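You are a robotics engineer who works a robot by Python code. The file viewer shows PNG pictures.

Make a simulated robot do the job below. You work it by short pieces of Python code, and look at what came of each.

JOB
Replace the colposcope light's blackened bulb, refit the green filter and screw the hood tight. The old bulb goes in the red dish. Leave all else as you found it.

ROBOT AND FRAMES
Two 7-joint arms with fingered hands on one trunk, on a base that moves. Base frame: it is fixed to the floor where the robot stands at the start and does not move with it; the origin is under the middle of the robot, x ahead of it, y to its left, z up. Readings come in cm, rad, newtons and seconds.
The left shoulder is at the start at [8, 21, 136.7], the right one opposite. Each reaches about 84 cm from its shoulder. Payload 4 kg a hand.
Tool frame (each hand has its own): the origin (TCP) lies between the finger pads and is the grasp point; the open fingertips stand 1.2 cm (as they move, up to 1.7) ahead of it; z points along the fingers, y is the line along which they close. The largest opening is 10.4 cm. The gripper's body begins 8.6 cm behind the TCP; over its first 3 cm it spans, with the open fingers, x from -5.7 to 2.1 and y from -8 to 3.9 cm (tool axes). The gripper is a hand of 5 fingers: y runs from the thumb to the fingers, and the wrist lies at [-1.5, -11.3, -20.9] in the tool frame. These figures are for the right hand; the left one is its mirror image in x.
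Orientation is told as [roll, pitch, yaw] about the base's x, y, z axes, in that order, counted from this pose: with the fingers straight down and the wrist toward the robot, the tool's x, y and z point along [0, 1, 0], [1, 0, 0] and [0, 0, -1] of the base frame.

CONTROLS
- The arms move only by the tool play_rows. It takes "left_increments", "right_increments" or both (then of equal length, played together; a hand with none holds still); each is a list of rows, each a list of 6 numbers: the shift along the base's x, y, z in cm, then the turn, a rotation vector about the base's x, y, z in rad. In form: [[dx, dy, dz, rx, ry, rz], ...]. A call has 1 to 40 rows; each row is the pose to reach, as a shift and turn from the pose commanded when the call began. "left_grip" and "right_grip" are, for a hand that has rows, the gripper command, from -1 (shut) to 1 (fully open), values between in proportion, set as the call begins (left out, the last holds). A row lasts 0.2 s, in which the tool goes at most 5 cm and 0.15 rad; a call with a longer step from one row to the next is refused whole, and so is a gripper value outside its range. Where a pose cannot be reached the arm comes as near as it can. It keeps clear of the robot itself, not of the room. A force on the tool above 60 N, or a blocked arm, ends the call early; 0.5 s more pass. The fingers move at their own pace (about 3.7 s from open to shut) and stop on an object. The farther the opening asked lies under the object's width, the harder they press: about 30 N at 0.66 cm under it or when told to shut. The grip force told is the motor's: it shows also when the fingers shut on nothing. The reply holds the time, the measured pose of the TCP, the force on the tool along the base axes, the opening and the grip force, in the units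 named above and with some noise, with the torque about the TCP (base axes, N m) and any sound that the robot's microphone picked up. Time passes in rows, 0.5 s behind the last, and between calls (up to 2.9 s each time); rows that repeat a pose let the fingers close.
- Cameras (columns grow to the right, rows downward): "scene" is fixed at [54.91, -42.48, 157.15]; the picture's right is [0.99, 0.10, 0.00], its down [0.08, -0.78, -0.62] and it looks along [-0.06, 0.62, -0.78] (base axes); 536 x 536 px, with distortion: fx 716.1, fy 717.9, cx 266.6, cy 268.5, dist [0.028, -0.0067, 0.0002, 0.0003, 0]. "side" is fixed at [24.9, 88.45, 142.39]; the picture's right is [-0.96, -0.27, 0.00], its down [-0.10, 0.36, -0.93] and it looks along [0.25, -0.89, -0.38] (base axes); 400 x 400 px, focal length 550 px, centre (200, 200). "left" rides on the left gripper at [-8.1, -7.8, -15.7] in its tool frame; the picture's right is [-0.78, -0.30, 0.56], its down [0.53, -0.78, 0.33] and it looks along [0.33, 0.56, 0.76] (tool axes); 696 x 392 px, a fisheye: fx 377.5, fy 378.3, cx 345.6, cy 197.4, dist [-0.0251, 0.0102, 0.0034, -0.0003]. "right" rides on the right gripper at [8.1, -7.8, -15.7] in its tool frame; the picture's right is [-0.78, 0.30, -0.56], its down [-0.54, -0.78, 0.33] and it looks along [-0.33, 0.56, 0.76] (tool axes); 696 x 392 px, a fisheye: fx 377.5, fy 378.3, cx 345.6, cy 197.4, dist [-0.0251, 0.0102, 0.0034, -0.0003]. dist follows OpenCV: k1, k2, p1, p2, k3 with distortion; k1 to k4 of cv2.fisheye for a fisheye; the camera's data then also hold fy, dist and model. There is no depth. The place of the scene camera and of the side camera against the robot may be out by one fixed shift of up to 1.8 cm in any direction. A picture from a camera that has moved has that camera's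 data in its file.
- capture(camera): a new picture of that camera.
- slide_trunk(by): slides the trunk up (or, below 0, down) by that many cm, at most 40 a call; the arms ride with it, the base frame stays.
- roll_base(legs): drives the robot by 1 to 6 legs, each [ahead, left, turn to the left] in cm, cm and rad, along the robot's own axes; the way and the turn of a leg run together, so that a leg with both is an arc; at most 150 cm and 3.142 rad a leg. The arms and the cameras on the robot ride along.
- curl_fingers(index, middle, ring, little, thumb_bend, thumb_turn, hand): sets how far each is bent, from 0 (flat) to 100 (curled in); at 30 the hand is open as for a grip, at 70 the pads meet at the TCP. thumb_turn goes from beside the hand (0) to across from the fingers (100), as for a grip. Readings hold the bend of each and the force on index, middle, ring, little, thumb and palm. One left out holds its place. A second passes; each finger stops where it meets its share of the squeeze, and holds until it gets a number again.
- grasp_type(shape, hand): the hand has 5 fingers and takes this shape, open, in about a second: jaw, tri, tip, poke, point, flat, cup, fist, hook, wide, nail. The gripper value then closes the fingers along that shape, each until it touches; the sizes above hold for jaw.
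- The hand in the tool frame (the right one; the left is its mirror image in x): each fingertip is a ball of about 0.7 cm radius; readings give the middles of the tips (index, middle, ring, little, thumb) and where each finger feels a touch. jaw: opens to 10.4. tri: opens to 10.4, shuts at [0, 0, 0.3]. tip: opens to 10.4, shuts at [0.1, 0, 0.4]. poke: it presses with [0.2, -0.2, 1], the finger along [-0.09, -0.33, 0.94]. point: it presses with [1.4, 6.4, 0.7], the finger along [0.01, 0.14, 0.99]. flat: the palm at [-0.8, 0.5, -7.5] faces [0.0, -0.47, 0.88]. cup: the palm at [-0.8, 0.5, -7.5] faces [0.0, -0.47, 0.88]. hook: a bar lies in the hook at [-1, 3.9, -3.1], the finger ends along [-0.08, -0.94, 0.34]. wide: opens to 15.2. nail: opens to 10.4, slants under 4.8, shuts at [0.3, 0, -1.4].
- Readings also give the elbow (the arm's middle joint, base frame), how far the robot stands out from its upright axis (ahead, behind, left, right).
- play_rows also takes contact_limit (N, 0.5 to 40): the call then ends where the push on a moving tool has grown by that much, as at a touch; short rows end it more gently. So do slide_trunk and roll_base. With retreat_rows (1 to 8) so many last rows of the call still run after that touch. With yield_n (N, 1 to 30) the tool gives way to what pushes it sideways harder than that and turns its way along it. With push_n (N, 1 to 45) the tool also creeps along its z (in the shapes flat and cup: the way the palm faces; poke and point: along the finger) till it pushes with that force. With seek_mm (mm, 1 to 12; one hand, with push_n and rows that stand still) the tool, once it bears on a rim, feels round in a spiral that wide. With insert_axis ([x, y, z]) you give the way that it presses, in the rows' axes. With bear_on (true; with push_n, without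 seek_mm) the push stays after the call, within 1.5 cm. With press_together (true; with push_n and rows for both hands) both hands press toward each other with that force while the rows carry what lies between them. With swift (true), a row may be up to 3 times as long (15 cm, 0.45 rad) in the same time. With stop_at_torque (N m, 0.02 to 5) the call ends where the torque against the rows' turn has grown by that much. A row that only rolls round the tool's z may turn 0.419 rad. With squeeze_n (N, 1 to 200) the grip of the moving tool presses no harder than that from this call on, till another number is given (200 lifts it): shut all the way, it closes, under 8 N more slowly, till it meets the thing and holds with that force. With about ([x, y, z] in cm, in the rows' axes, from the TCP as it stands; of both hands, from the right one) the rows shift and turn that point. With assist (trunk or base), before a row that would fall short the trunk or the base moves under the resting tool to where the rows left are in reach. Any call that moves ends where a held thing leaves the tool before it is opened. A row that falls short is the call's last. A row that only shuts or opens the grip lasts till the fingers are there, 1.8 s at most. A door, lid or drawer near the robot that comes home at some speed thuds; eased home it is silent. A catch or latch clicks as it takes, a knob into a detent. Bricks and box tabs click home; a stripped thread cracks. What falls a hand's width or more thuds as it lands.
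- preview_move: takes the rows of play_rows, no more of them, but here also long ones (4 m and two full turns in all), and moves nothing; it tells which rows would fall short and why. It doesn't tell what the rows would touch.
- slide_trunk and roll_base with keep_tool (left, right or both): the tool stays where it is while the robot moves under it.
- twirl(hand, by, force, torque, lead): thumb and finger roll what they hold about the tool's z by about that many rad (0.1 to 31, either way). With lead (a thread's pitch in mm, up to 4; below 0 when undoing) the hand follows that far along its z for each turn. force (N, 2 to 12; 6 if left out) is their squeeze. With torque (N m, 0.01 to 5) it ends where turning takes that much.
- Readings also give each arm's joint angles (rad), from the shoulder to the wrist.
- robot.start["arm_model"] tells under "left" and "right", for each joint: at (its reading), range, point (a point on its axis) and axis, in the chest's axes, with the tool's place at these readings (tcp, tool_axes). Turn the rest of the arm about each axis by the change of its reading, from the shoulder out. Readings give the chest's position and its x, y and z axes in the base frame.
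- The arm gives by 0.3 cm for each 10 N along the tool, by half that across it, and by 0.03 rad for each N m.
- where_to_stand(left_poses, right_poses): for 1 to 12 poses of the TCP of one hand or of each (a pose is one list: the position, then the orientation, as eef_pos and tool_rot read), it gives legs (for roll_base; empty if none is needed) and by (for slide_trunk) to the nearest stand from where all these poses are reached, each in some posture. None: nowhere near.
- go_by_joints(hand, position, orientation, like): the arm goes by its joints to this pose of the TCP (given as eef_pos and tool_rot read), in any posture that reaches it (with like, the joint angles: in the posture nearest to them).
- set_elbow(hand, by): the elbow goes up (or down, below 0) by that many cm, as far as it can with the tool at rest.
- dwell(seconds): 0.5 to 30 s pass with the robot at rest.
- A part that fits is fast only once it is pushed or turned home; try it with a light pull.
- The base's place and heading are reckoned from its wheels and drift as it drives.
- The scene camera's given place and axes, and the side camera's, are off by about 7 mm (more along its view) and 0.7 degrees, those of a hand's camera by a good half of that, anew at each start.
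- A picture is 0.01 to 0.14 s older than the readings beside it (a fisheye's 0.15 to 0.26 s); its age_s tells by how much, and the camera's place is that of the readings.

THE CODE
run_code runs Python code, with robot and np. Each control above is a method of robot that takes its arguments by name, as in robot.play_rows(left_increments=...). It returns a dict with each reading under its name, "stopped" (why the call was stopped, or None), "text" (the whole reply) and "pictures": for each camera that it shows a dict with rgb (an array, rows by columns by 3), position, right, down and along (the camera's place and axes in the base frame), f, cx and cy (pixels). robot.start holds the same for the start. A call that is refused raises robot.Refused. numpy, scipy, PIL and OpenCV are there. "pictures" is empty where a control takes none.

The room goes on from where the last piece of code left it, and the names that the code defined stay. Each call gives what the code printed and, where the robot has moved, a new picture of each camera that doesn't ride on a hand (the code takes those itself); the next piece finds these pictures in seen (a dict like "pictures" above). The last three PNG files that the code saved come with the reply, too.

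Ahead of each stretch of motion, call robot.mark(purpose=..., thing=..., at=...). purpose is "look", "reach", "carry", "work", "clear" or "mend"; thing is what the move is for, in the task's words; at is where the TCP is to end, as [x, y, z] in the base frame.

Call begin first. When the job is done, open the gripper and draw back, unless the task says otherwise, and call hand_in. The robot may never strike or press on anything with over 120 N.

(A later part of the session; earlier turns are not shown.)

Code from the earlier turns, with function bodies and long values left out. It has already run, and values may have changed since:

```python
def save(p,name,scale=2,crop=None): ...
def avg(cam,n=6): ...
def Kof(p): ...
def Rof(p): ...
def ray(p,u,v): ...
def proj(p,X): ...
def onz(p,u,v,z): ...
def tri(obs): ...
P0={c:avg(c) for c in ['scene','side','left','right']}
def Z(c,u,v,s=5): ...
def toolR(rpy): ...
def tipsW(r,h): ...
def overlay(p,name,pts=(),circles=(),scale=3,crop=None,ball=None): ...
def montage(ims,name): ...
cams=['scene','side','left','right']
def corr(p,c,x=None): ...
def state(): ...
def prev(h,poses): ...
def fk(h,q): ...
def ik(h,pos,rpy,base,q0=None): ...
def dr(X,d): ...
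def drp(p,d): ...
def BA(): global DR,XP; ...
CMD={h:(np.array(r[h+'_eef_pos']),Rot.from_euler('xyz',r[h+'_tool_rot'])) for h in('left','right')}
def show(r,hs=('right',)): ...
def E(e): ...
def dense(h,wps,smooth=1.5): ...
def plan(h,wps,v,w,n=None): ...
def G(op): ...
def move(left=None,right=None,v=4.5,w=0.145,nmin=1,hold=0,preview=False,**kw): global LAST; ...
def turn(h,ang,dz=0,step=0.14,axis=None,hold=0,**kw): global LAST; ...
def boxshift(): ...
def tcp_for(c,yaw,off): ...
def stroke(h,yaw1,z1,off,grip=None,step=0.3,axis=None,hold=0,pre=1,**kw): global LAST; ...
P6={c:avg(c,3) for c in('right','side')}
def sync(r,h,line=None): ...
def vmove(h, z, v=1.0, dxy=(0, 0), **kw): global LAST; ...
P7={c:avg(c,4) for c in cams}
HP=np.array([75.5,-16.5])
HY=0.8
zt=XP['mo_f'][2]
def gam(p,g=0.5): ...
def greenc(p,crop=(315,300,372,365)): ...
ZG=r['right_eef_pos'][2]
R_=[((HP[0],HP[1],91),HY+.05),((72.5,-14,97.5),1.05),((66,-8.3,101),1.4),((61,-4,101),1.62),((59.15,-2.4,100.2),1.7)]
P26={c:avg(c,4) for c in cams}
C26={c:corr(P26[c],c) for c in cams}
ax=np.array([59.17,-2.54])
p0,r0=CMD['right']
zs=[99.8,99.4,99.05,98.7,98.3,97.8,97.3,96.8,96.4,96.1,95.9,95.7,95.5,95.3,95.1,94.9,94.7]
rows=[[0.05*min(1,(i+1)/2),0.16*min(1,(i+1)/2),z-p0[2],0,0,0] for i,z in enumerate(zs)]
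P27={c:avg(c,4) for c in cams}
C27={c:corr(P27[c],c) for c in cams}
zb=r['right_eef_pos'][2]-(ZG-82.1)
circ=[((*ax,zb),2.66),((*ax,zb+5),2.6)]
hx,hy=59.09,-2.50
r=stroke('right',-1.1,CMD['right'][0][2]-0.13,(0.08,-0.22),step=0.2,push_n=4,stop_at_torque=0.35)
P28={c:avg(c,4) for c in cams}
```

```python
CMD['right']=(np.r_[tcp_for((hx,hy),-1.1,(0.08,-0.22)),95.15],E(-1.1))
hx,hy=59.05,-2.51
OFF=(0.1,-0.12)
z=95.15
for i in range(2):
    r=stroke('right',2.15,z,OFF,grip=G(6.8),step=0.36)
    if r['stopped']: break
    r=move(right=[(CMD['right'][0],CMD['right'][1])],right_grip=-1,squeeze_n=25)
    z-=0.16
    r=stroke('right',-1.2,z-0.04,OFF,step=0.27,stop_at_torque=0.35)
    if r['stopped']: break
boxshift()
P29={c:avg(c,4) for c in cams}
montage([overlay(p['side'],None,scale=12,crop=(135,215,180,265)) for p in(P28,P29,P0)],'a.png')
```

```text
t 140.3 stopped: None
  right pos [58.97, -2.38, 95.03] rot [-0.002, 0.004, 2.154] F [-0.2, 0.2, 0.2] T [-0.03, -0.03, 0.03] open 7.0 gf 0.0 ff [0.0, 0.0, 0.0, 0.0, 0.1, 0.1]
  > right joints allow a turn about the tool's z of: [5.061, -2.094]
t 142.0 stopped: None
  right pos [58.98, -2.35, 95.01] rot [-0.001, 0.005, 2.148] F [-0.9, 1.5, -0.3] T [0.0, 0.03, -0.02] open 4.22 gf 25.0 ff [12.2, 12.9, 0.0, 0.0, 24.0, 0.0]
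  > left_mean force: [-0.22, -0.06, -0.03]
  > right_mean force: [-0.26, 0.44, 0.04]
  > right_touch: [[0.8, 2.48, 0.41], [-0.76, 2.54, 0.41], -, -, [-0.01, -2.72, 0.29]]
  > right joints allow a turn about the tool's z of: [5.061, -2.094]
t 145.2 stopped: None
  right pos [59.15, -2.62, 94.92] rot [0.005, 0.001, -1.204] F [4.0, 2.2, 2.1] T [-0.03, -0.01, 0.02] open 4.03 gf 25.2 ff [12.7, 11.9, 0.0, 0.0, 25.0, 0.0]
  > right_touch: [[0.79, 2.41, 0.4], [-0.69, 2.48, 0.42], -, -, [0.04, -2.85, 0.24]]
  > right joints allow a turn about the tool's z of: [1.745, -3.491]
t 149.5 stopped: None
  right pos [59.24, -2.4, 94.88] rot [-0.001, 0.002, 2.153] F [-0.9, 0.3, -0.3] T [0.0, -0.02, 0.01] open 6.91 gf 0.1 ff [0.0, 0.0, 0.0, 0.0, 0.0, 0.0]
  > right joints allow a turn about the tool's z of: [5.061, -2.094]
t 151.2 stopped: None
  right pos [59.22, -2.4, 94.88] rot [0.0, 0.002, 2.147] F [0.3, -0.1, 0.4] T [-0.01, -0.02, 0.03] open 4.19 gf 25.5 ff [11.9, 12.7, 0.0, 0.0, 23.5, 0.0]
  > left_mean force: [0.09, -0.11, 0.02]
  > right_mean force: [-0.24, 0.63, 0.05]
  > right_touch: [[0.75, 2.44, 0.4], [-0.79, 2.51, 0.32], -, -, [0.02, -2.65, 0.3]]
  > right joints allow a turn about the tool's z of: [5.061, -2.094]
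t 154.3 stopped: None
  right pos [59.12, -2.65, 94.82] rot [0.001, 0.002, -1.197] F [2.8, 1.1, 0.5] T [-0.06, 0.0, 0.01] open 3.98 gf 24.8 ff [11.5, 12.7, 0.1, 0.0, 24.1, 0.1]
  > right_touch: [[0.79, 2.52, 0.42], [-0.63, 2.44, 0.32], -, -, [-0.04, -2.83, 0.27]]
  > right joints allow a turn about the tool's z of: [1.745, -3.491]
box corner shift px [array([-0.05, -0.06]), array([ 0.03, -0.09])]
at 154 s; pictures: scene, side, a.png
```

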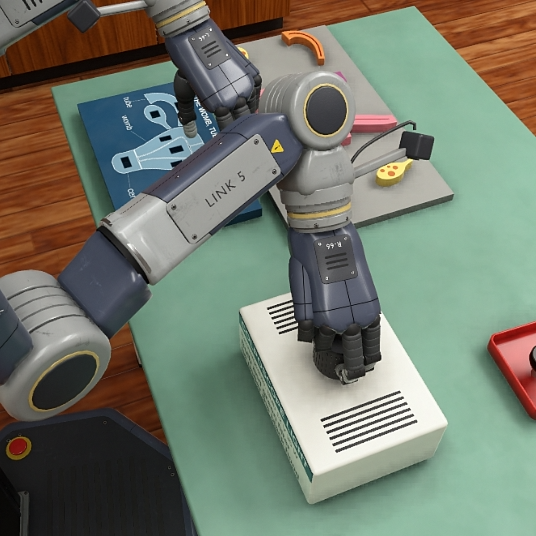

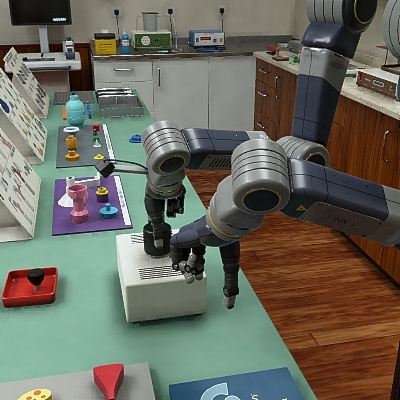

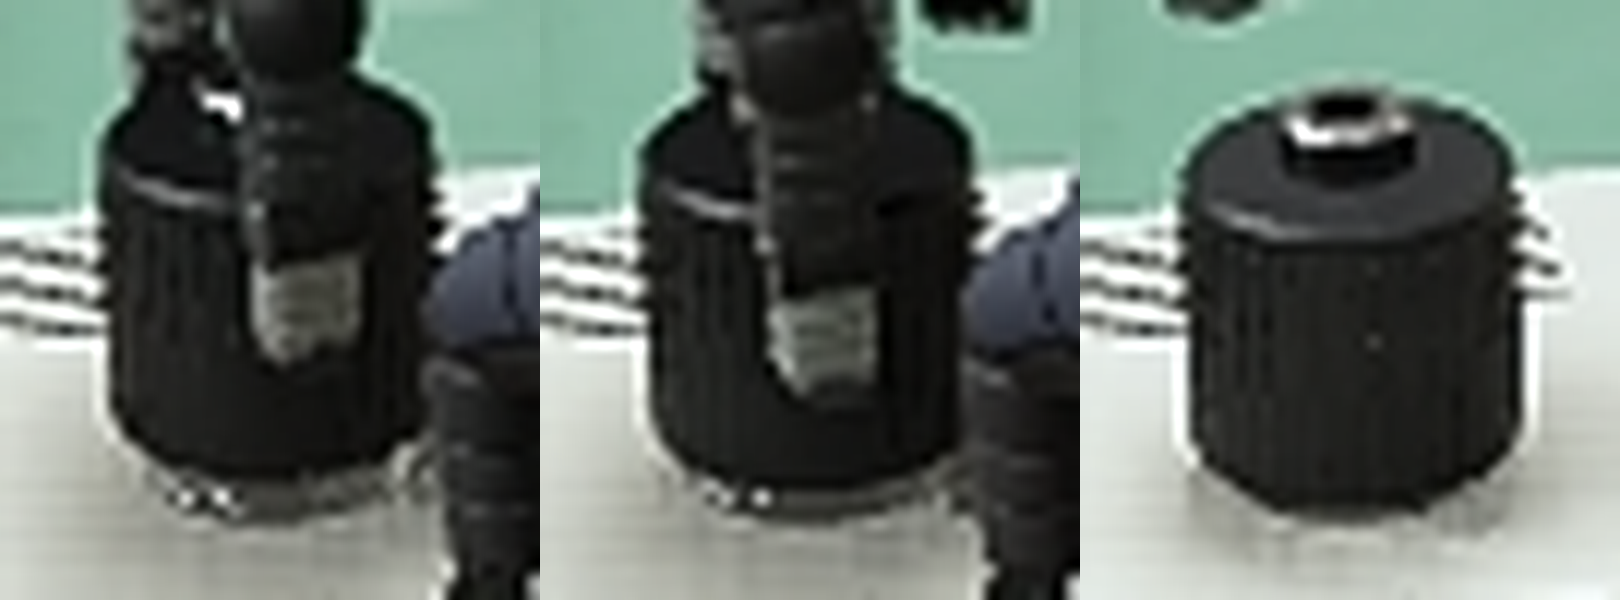

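```python
hx,hy=59.09,-2.49
for i in range(2):
    r=stroke('right',2.15,z,OFF,grip=G(6.8),step=0.36)
    if r['stopped']: break
    z-=0.16
    r=stroke('right',-1.2,z-0.03,OFF,grip=-1,squeeze_n=25,step=0.27,stop_at_torque=0.35)
    if r['stopped']: break
boxshift()
P30={c:avg(c,4) for c in cams}
montage([overlay(p['side'],None,scale=12,crop=(135,215,180,265)) for p in(P29,P30,P0)],'a.png')
```

```text
t 157.9 stopped: None
  right pos [59.25, -2.39, 94.75] rot [0.001, 0.004, 2.15] F [-1.0, -0.3, -0.5] T [0.02, 0.0, 0.01] open 6.82 gf 0.1 ff [0.1, 0.1, 0.0, 0.0, 0.1, 0.0]
  > right joints allow a turn about the tool's z of: [5.061, -2.094]
t 162.1 stopped: None
  right pos [59.26, -2.43, 94.63] rot [-0.002, 0.003, -1.202] F [0.0, 1.5, 2.6] T [0.02, 0.02, 0.01] open 4.06 gf 25.5 ff [11.8, 12.2, 0.0, 0.0, 24.6, 0.1]
  > right_touch: [[0.86, 2.51, 0.43], [-0.65, 2.56, 0.4], -, -, [-0.05, -2.72, 0.24]]
  > right joints allow a turn about the tool's z of: [1.745, -5.411]
t 165.6 stopped: None
  right pos [59.11, -2.3, 94.6] rot [-0.004, 0.002, 2.149] F [-0.2, 0.2, 0.2] T [0.01, -0.04, 0.0] open 6.8 gf 0.1 ff [0.0, 0.0, 0.0, 0.0, 0.0, 0.0]
  > right joints allow a turn about the tool's z of: [5.061, -2.094]
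t 169.8 stopped: None
  right pos [59.23, -2.59, 94.57] rot [0.003, -0.002, -1.205] F [2.3, 1.3, 0.4] T [0.02, -0.02, 0.03] open 4.05 gf 24.8 ff [12.3, 12.6, 0.1, 0.0, 25.0, 0.0]
  > right_touch: [[0.86, 2.46, 0.35], [-0.72, 2.34, 0.38], -, -, [0.04, -2.88, 0.32]]
  > right joints allow a turn about the tool's z of: [1.745, -5.411]
box corner shift px [array([-0.08, -0.06]), array([-0.08, -0.09])]
at 170 s; pictures: scene, side, a.png
```

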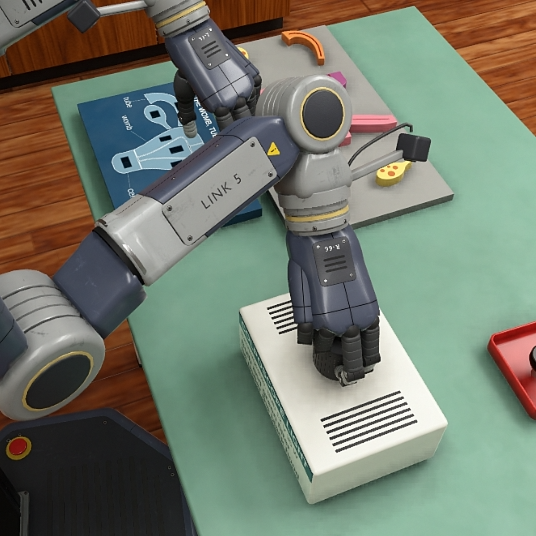

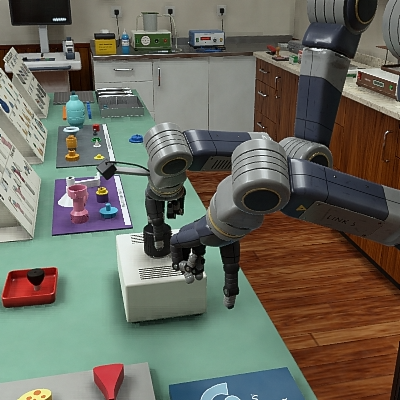

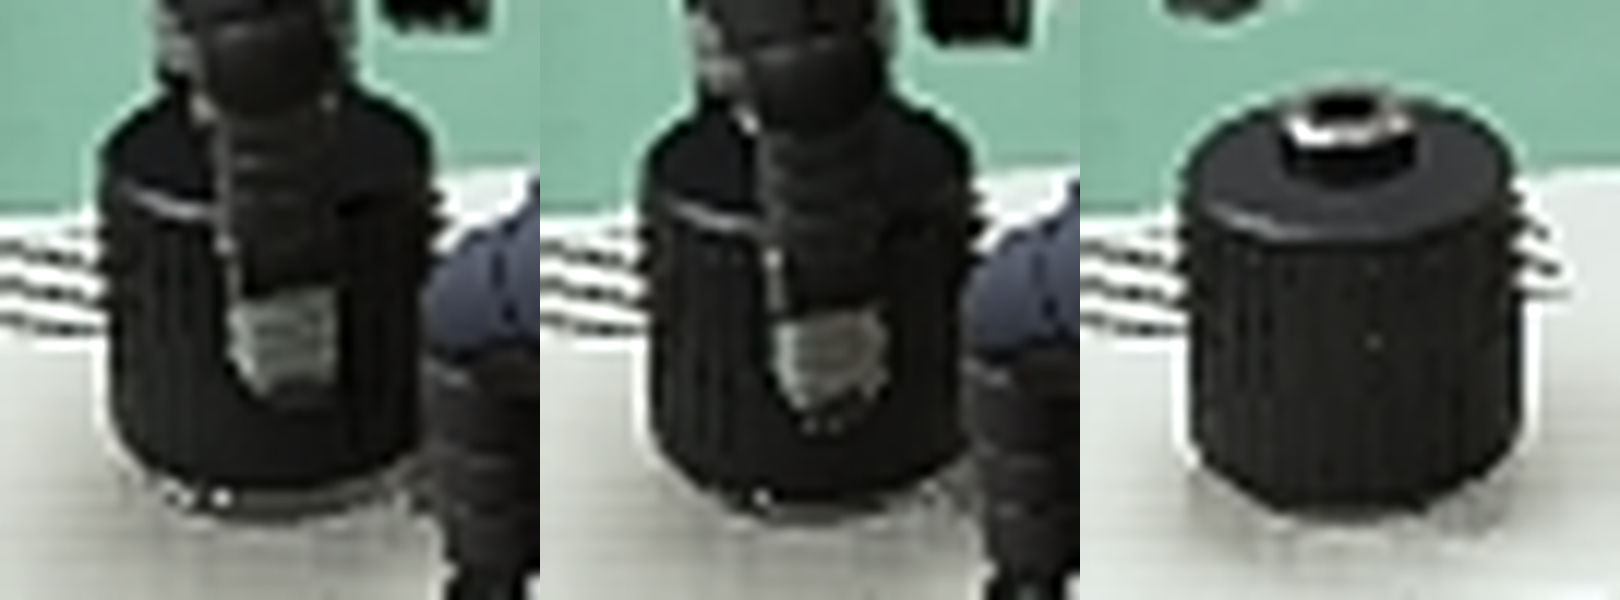

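```python
robot.mark(purpose='work',thing='hood',at=[hx,hy,94.35])
r=stroke('right',2.15,z,OFF,grip=G(6.8),step=0.36)
def yawrows(ys,**kw):
    p0,r0=CMD['right'];y0=r0.as_euler('xyz')[2]
    rows=[[float(x) for x in[*(tcp_for((hx,hy),y,OFF)-tcp_for((hx,hy),y0,OFF)),(y-y0)*0.3/2/np.pi,0,0,y-y0]] for y in ys]
    r=robot.play_rows(right_increments=rows,**kw);show(r)
    y=r['right_tool_rot'][2] if r['stopped'] else ys[-1]
    CMD['right']=(np.r_[p0[:2]+tcp_for((hx,hy),y,OFF)-tcp_for((hx,hy),y0,OFF),p0[2]+(y-y0)*0.3/2/np.pi],E(y));return r
ys=[CMD['right'][1].as_euler('xyz')[2]]+list(np.linspace(2.15,0.7,7)[1:])+[0.52,0.38,0.27]+list(np.arange(0.19,-1.2,-0.06))
r=yawrows(ys,right_grip=-1,squeeze_n=30,stop_at_torque=0.45)
boxshift()
P31={c:avg(c,4) for c in cams}
montage([overlay(p['side'],None,scale=12,crop=(135,215,180,265)) for p in(P30,P31,P0)],'a.png')
```

```text
t 173.3 stopped: None
  right pos [59.17, -2.42, 94.51] rot [-0.003, 0.0, 2.149] F [-0.2, -0.1, 0.1] T [0.02, -0.02, 0.01] open 6.9 gf 0.0 ff [0.0, 0.1, 0.0, 0.1, 0.0, 0.0]
  > right joints allow a turn about the tool's z of: [5.061, -2.094]
t 180.8 stopped: stopped in row 26 (right hand): the torque grew by the amount asked; the commanded pose is now the measured one
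  right pos [59.41, -2.45, 94.38] rot [0.004, 0.001, -0.613] F [1.9, 2.5, -0.8] T [0.02, -0.03, 0.45] open 3.72 gf 30.4 ff [16.7, 12.9, 0.0, 0.1, 29.3, 0.0]
  > right_touch: [[0.79, 2.4, 0.42], [-0.79, 2.44, 0.44], -, -, [-0.26, -2.81, 0.36]]
  > right joints allow a turn about the tool's z of: [2.269, -4.887]
  > stopped in row 26 (right hand): the torque grew by the amount asked; the commanded pose is now the measured one
box corner shift px [array([-0.09, -0.06]), array([-0.02, -0.05])]
at 181 s; pictures: scene, side, a.png
```

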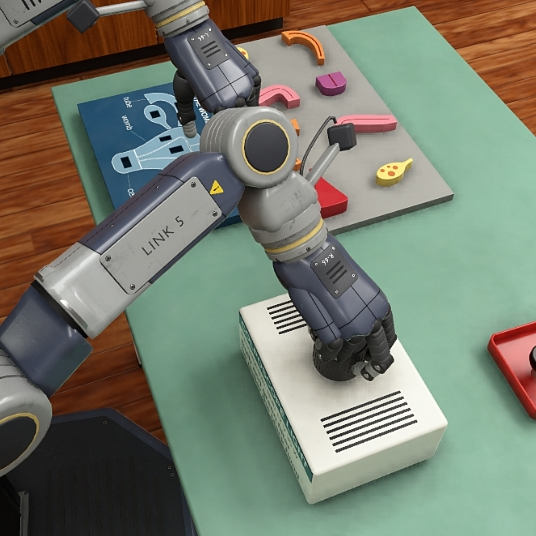

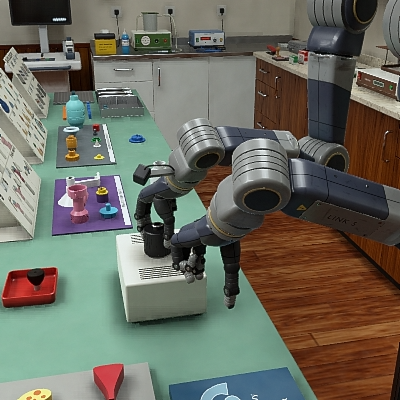

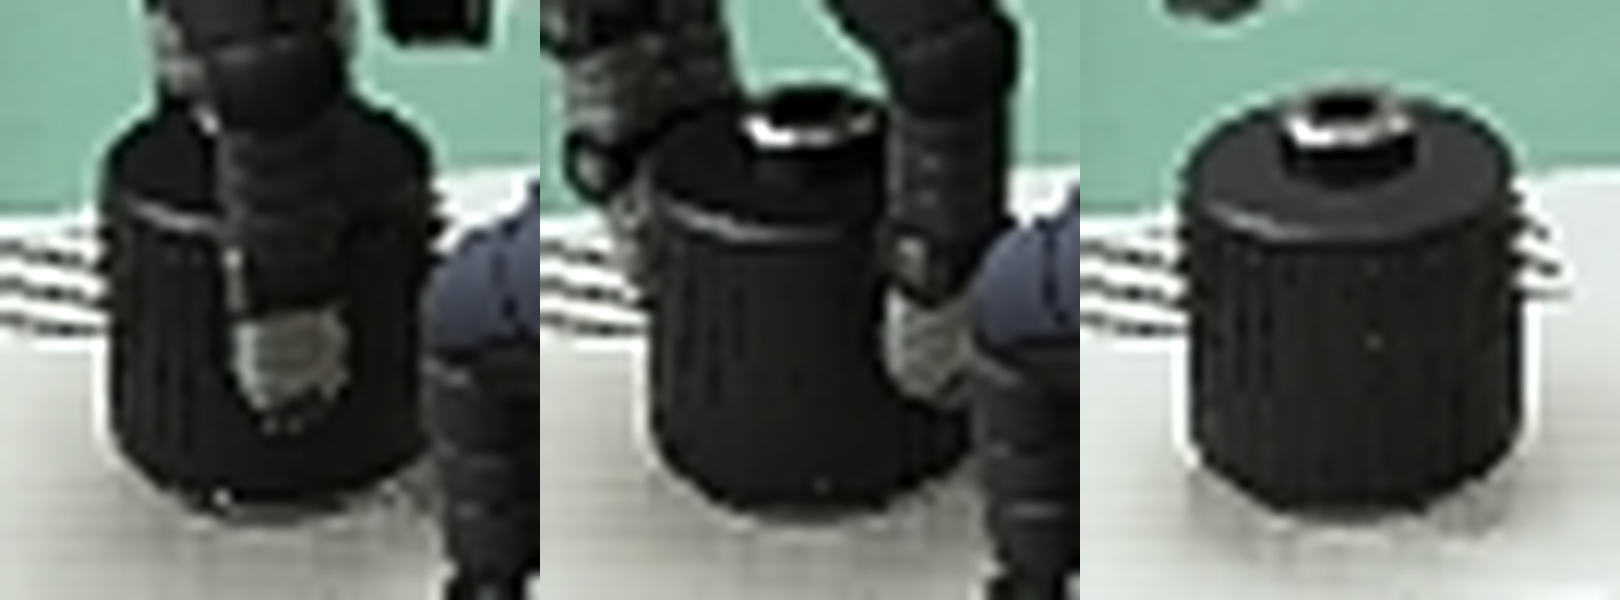

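```python
CMD['right']=(np.array(r['right_eef_pos']),E(r['right_tool_rot'][2]))
y=r['right_tool_rot'][2]
r=yawrows(list(y-0.02*np.arange(1,11)),stop_at_torque=0.2)
print(r['right_fingertips']);boxshift()
P32={c:avg(c,4) for c in cams}
montage([overlay(gam(p['right'],.6),None,scale=5,crop=(250,185,400,335)) for p in(P31,P32)],'a.png')
```

```text
t 182.1 stopped: stopped in row 4 (right hand): the torque grew by the amount asked; the commanded pose is now the measured one
  right pos [59.44, -2.41, 94.38] rot [0.004, 0.002, -0.642] F [1.9, 1.4, -0.3] T [0.0, -0.03, 0.72] open 3.68 gf 30.2 ff [18.5, 13.6, 0.1, 0.0, 29.8, 0.0]
  > right_touch: [[0.83, 2.36, 0.43], [-0.82, 2.51, 0.39], -, -, [-0.22, -2.86, 0.26]]
  > right joints allow a turn about the tool's z of: [2.269, -4.887]
  > stopped in row 4 (right hand): the torque grew by the amount asked; the commanded pose is now the measured one
[[0.89, 2.78, 0.4], [-0.85, 2.91, 0.4], [-2.44, -0.35, -6.6], [-3.68, -0.67, -7.0], [-0.17, -3.17, 0.27]]
box corner shift px [array([-0.06, -0.08]), array([-0.05, -0.09])]
at 182 s; pictures: scene, side, a.png
```

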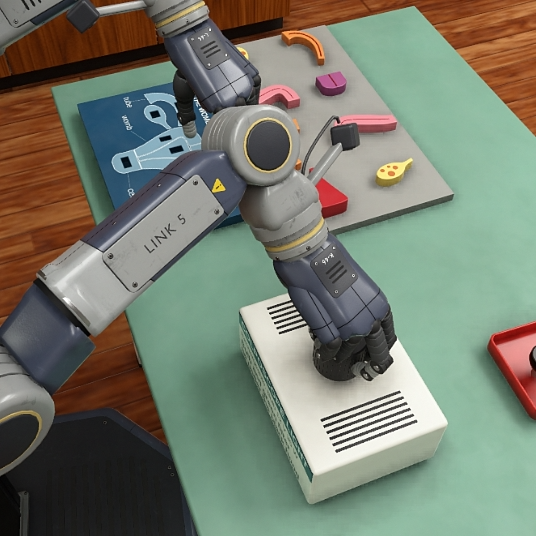

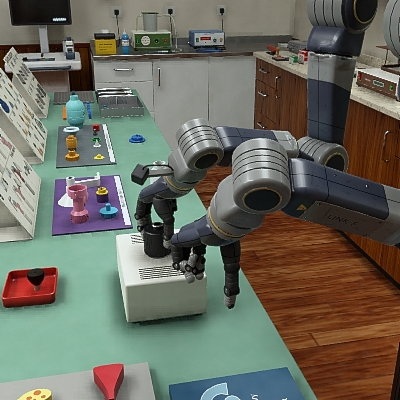

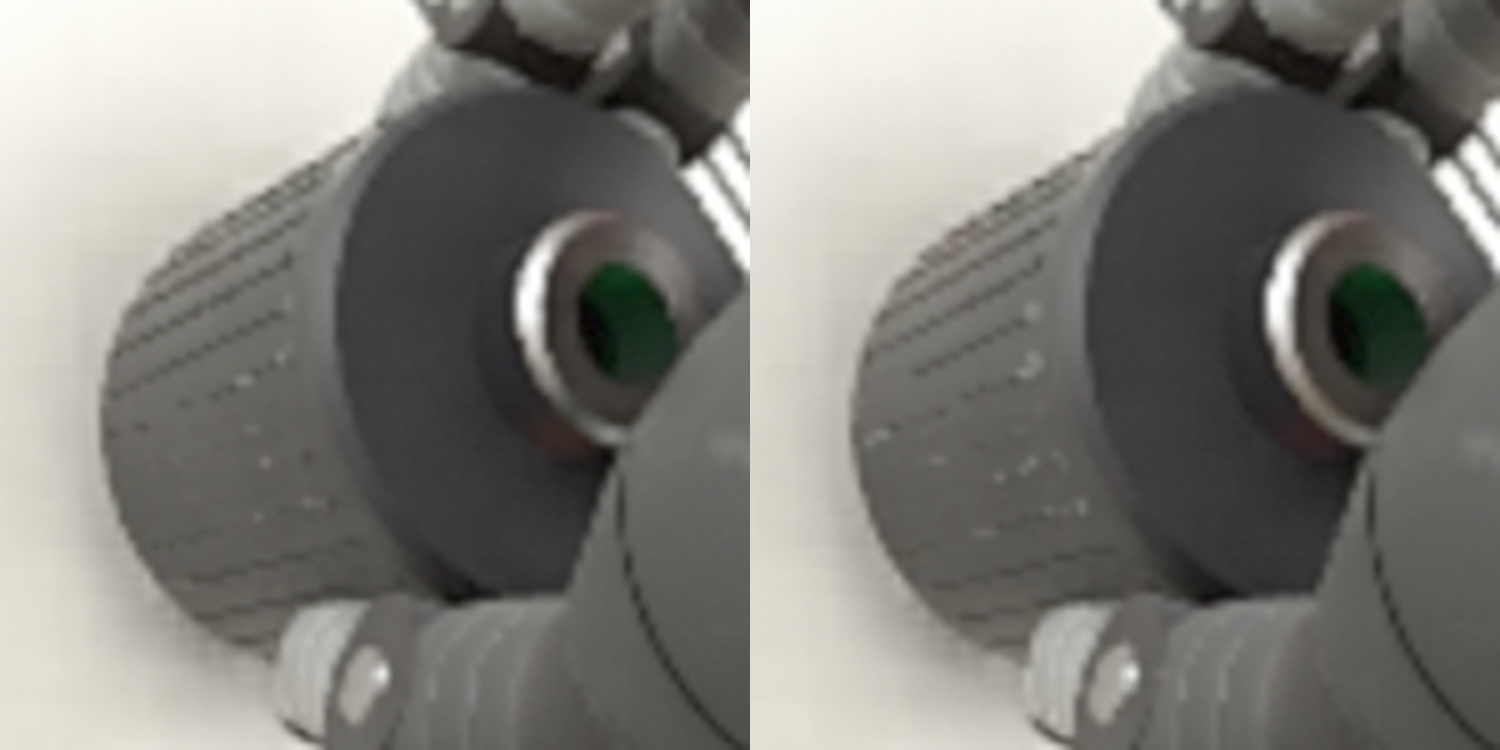

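```python
robot.mark(purpose='clear',thing='hood',at=[56,-23,107])
r=move(right=[(CMD['right'][0],CMD['right'][1])],right_grip=G(7.5))
p=CMD['right'][0];y=CMD['right'][1].as_euler('xyz')[2]
R_=[((p[0],p[1],100),y+0.15),((58.5,-9,105),-0.1),((56,-23,107),0.29)]
move(right=R_,v=3.8,preview=True)
r=move(right=R_,v=3.8,right_grip=1)
boxshift()
P33={c:avg(c,4) for c in cams}
save(P33['right'],'a.png');save(P33['left'],'b.png')
montage([overlay(p['scene'],None,scale=7,crop=(300,300,385,395)) for p in(P0,P33)],'c.png')
```

```text
t 184.2 stopped: None
  right pos [59.43, -2.47, 94.33] rot [0.003, 0.002, -0.664] F [-0.7, -0.2, 0.9] T [0.0, -0.02, -0.03] open 7.6 gf 0.1 ff [0.1, 0.0, 0.1, 0.0, 0.0, 0.0]
  > left_mean force: [0.09, 0.06, -0.01]
  > right_mean force: [0.05, 0.13, -0.46]
  > right joints allow a turn about the tool's z of: [2.269, -4.887]
10 every row is in reach
right fingertips at the last pose, as now bent (base frame): [[59.9, -21.0, 106.5], [60.5, -22.8, 106.5], [55.9, -25.7, 112.4], [56.1, -26.8, 113.1], [51.5, -24.4, 106.7]]
t 186.7 stopped: None
  right pos [55.93, -23.13, 107.12] rot [0.008, -0.001, 0.272] F [0.2, 0.4, -0.8] T [-0.02, -0.01, -0.04] open 9.75 gf 0.1 ff [0.0, 0.0, 0.0, 0.0, 0.0, 0.0]
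  > right joints allow a turn about the tool's z of: [1.222, -0.524]
box corner shift px [array([ 30.55, -84.51]), array([-0.03, -0.04])]
at 189 s; pictures: scene, side, a.png, b.png, c.png
```

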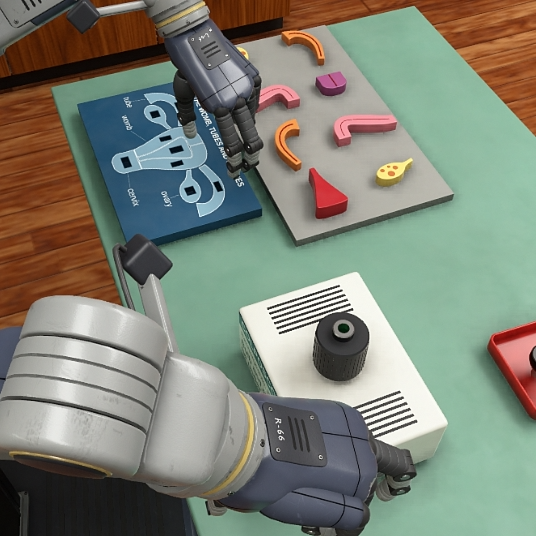

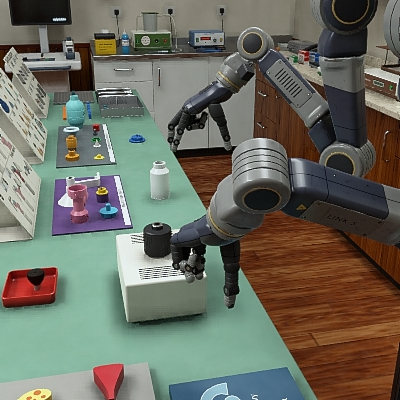

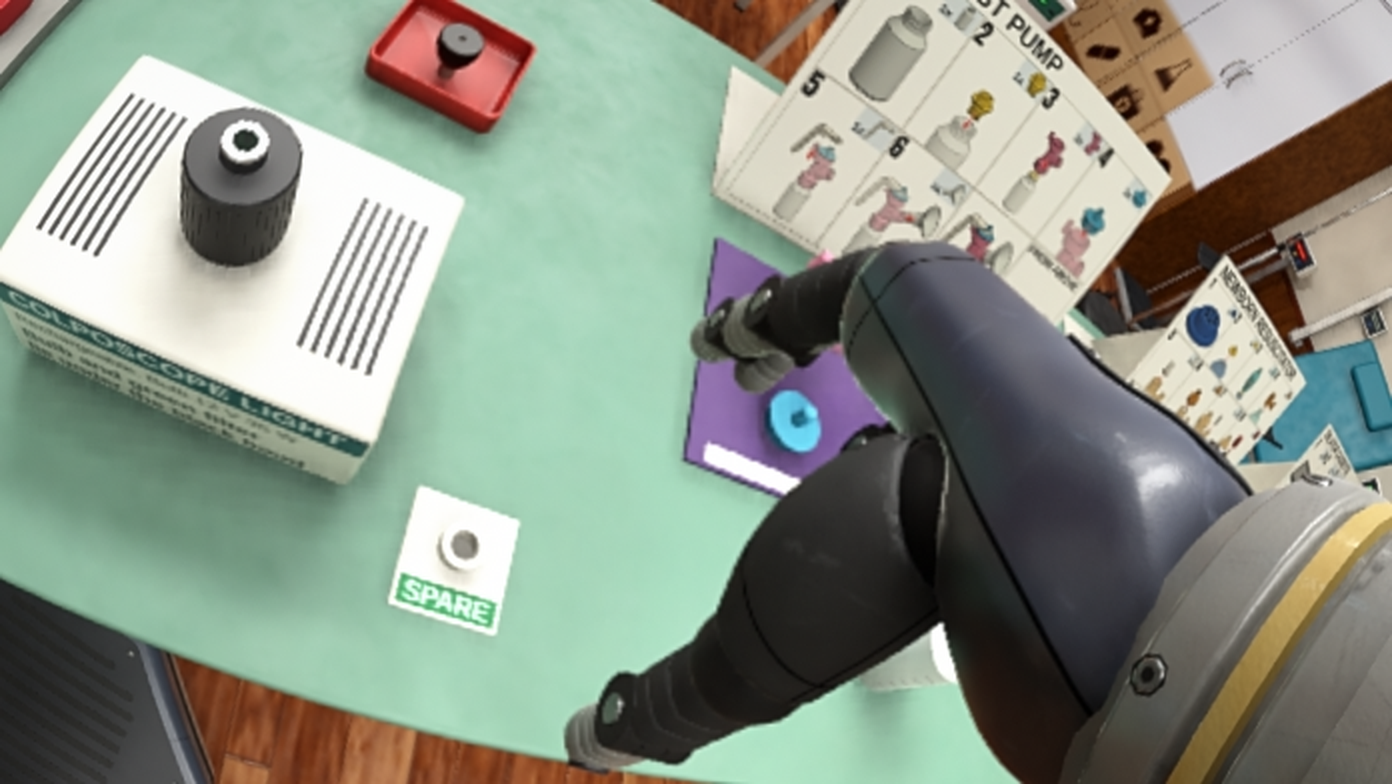

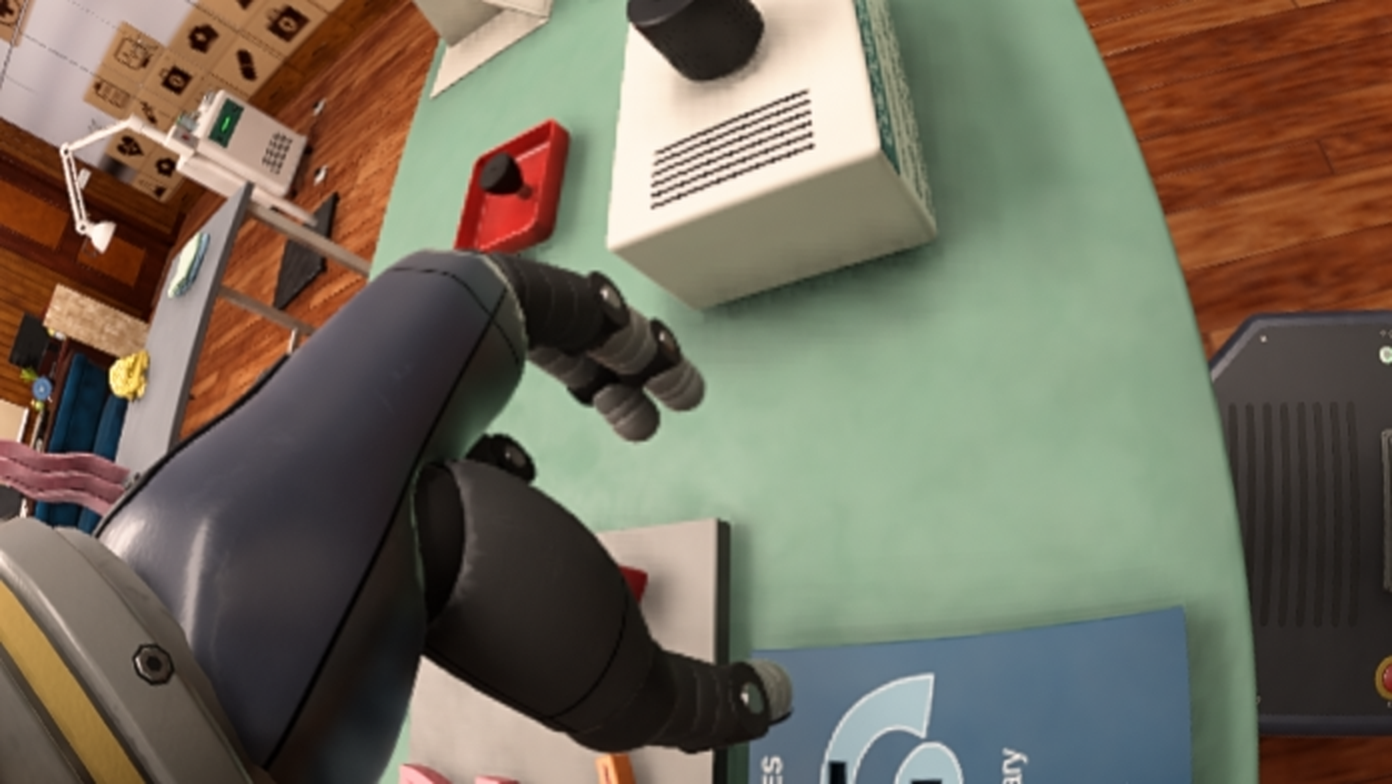

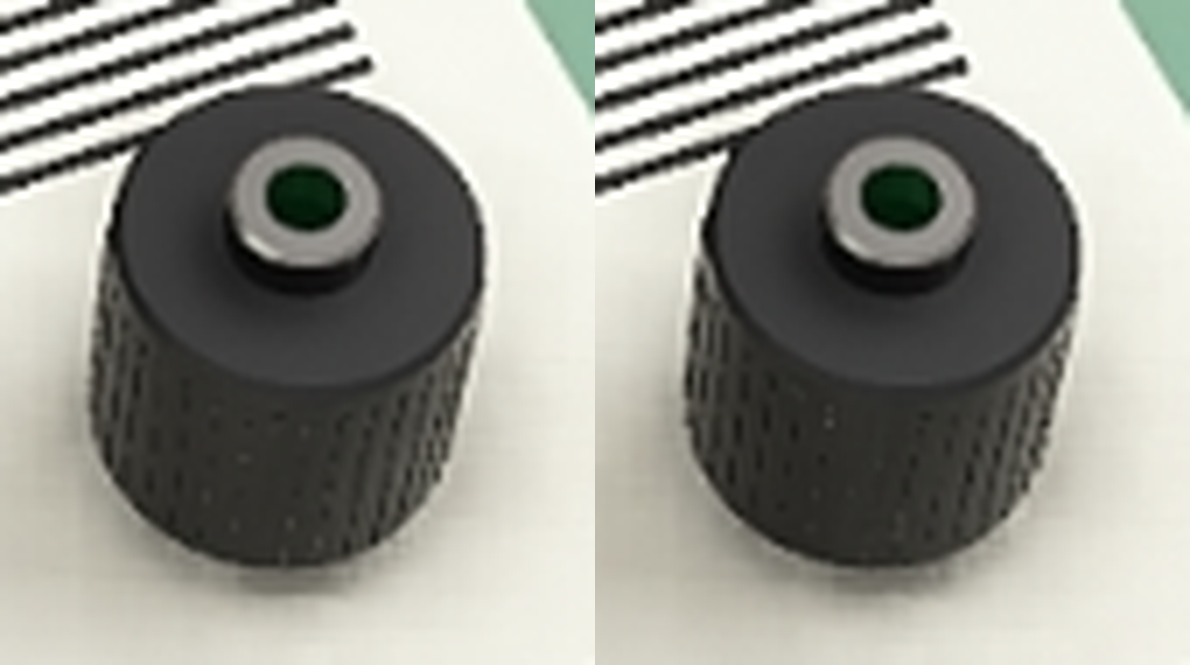

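Request:
hand_in()

```text
Handed in.
```

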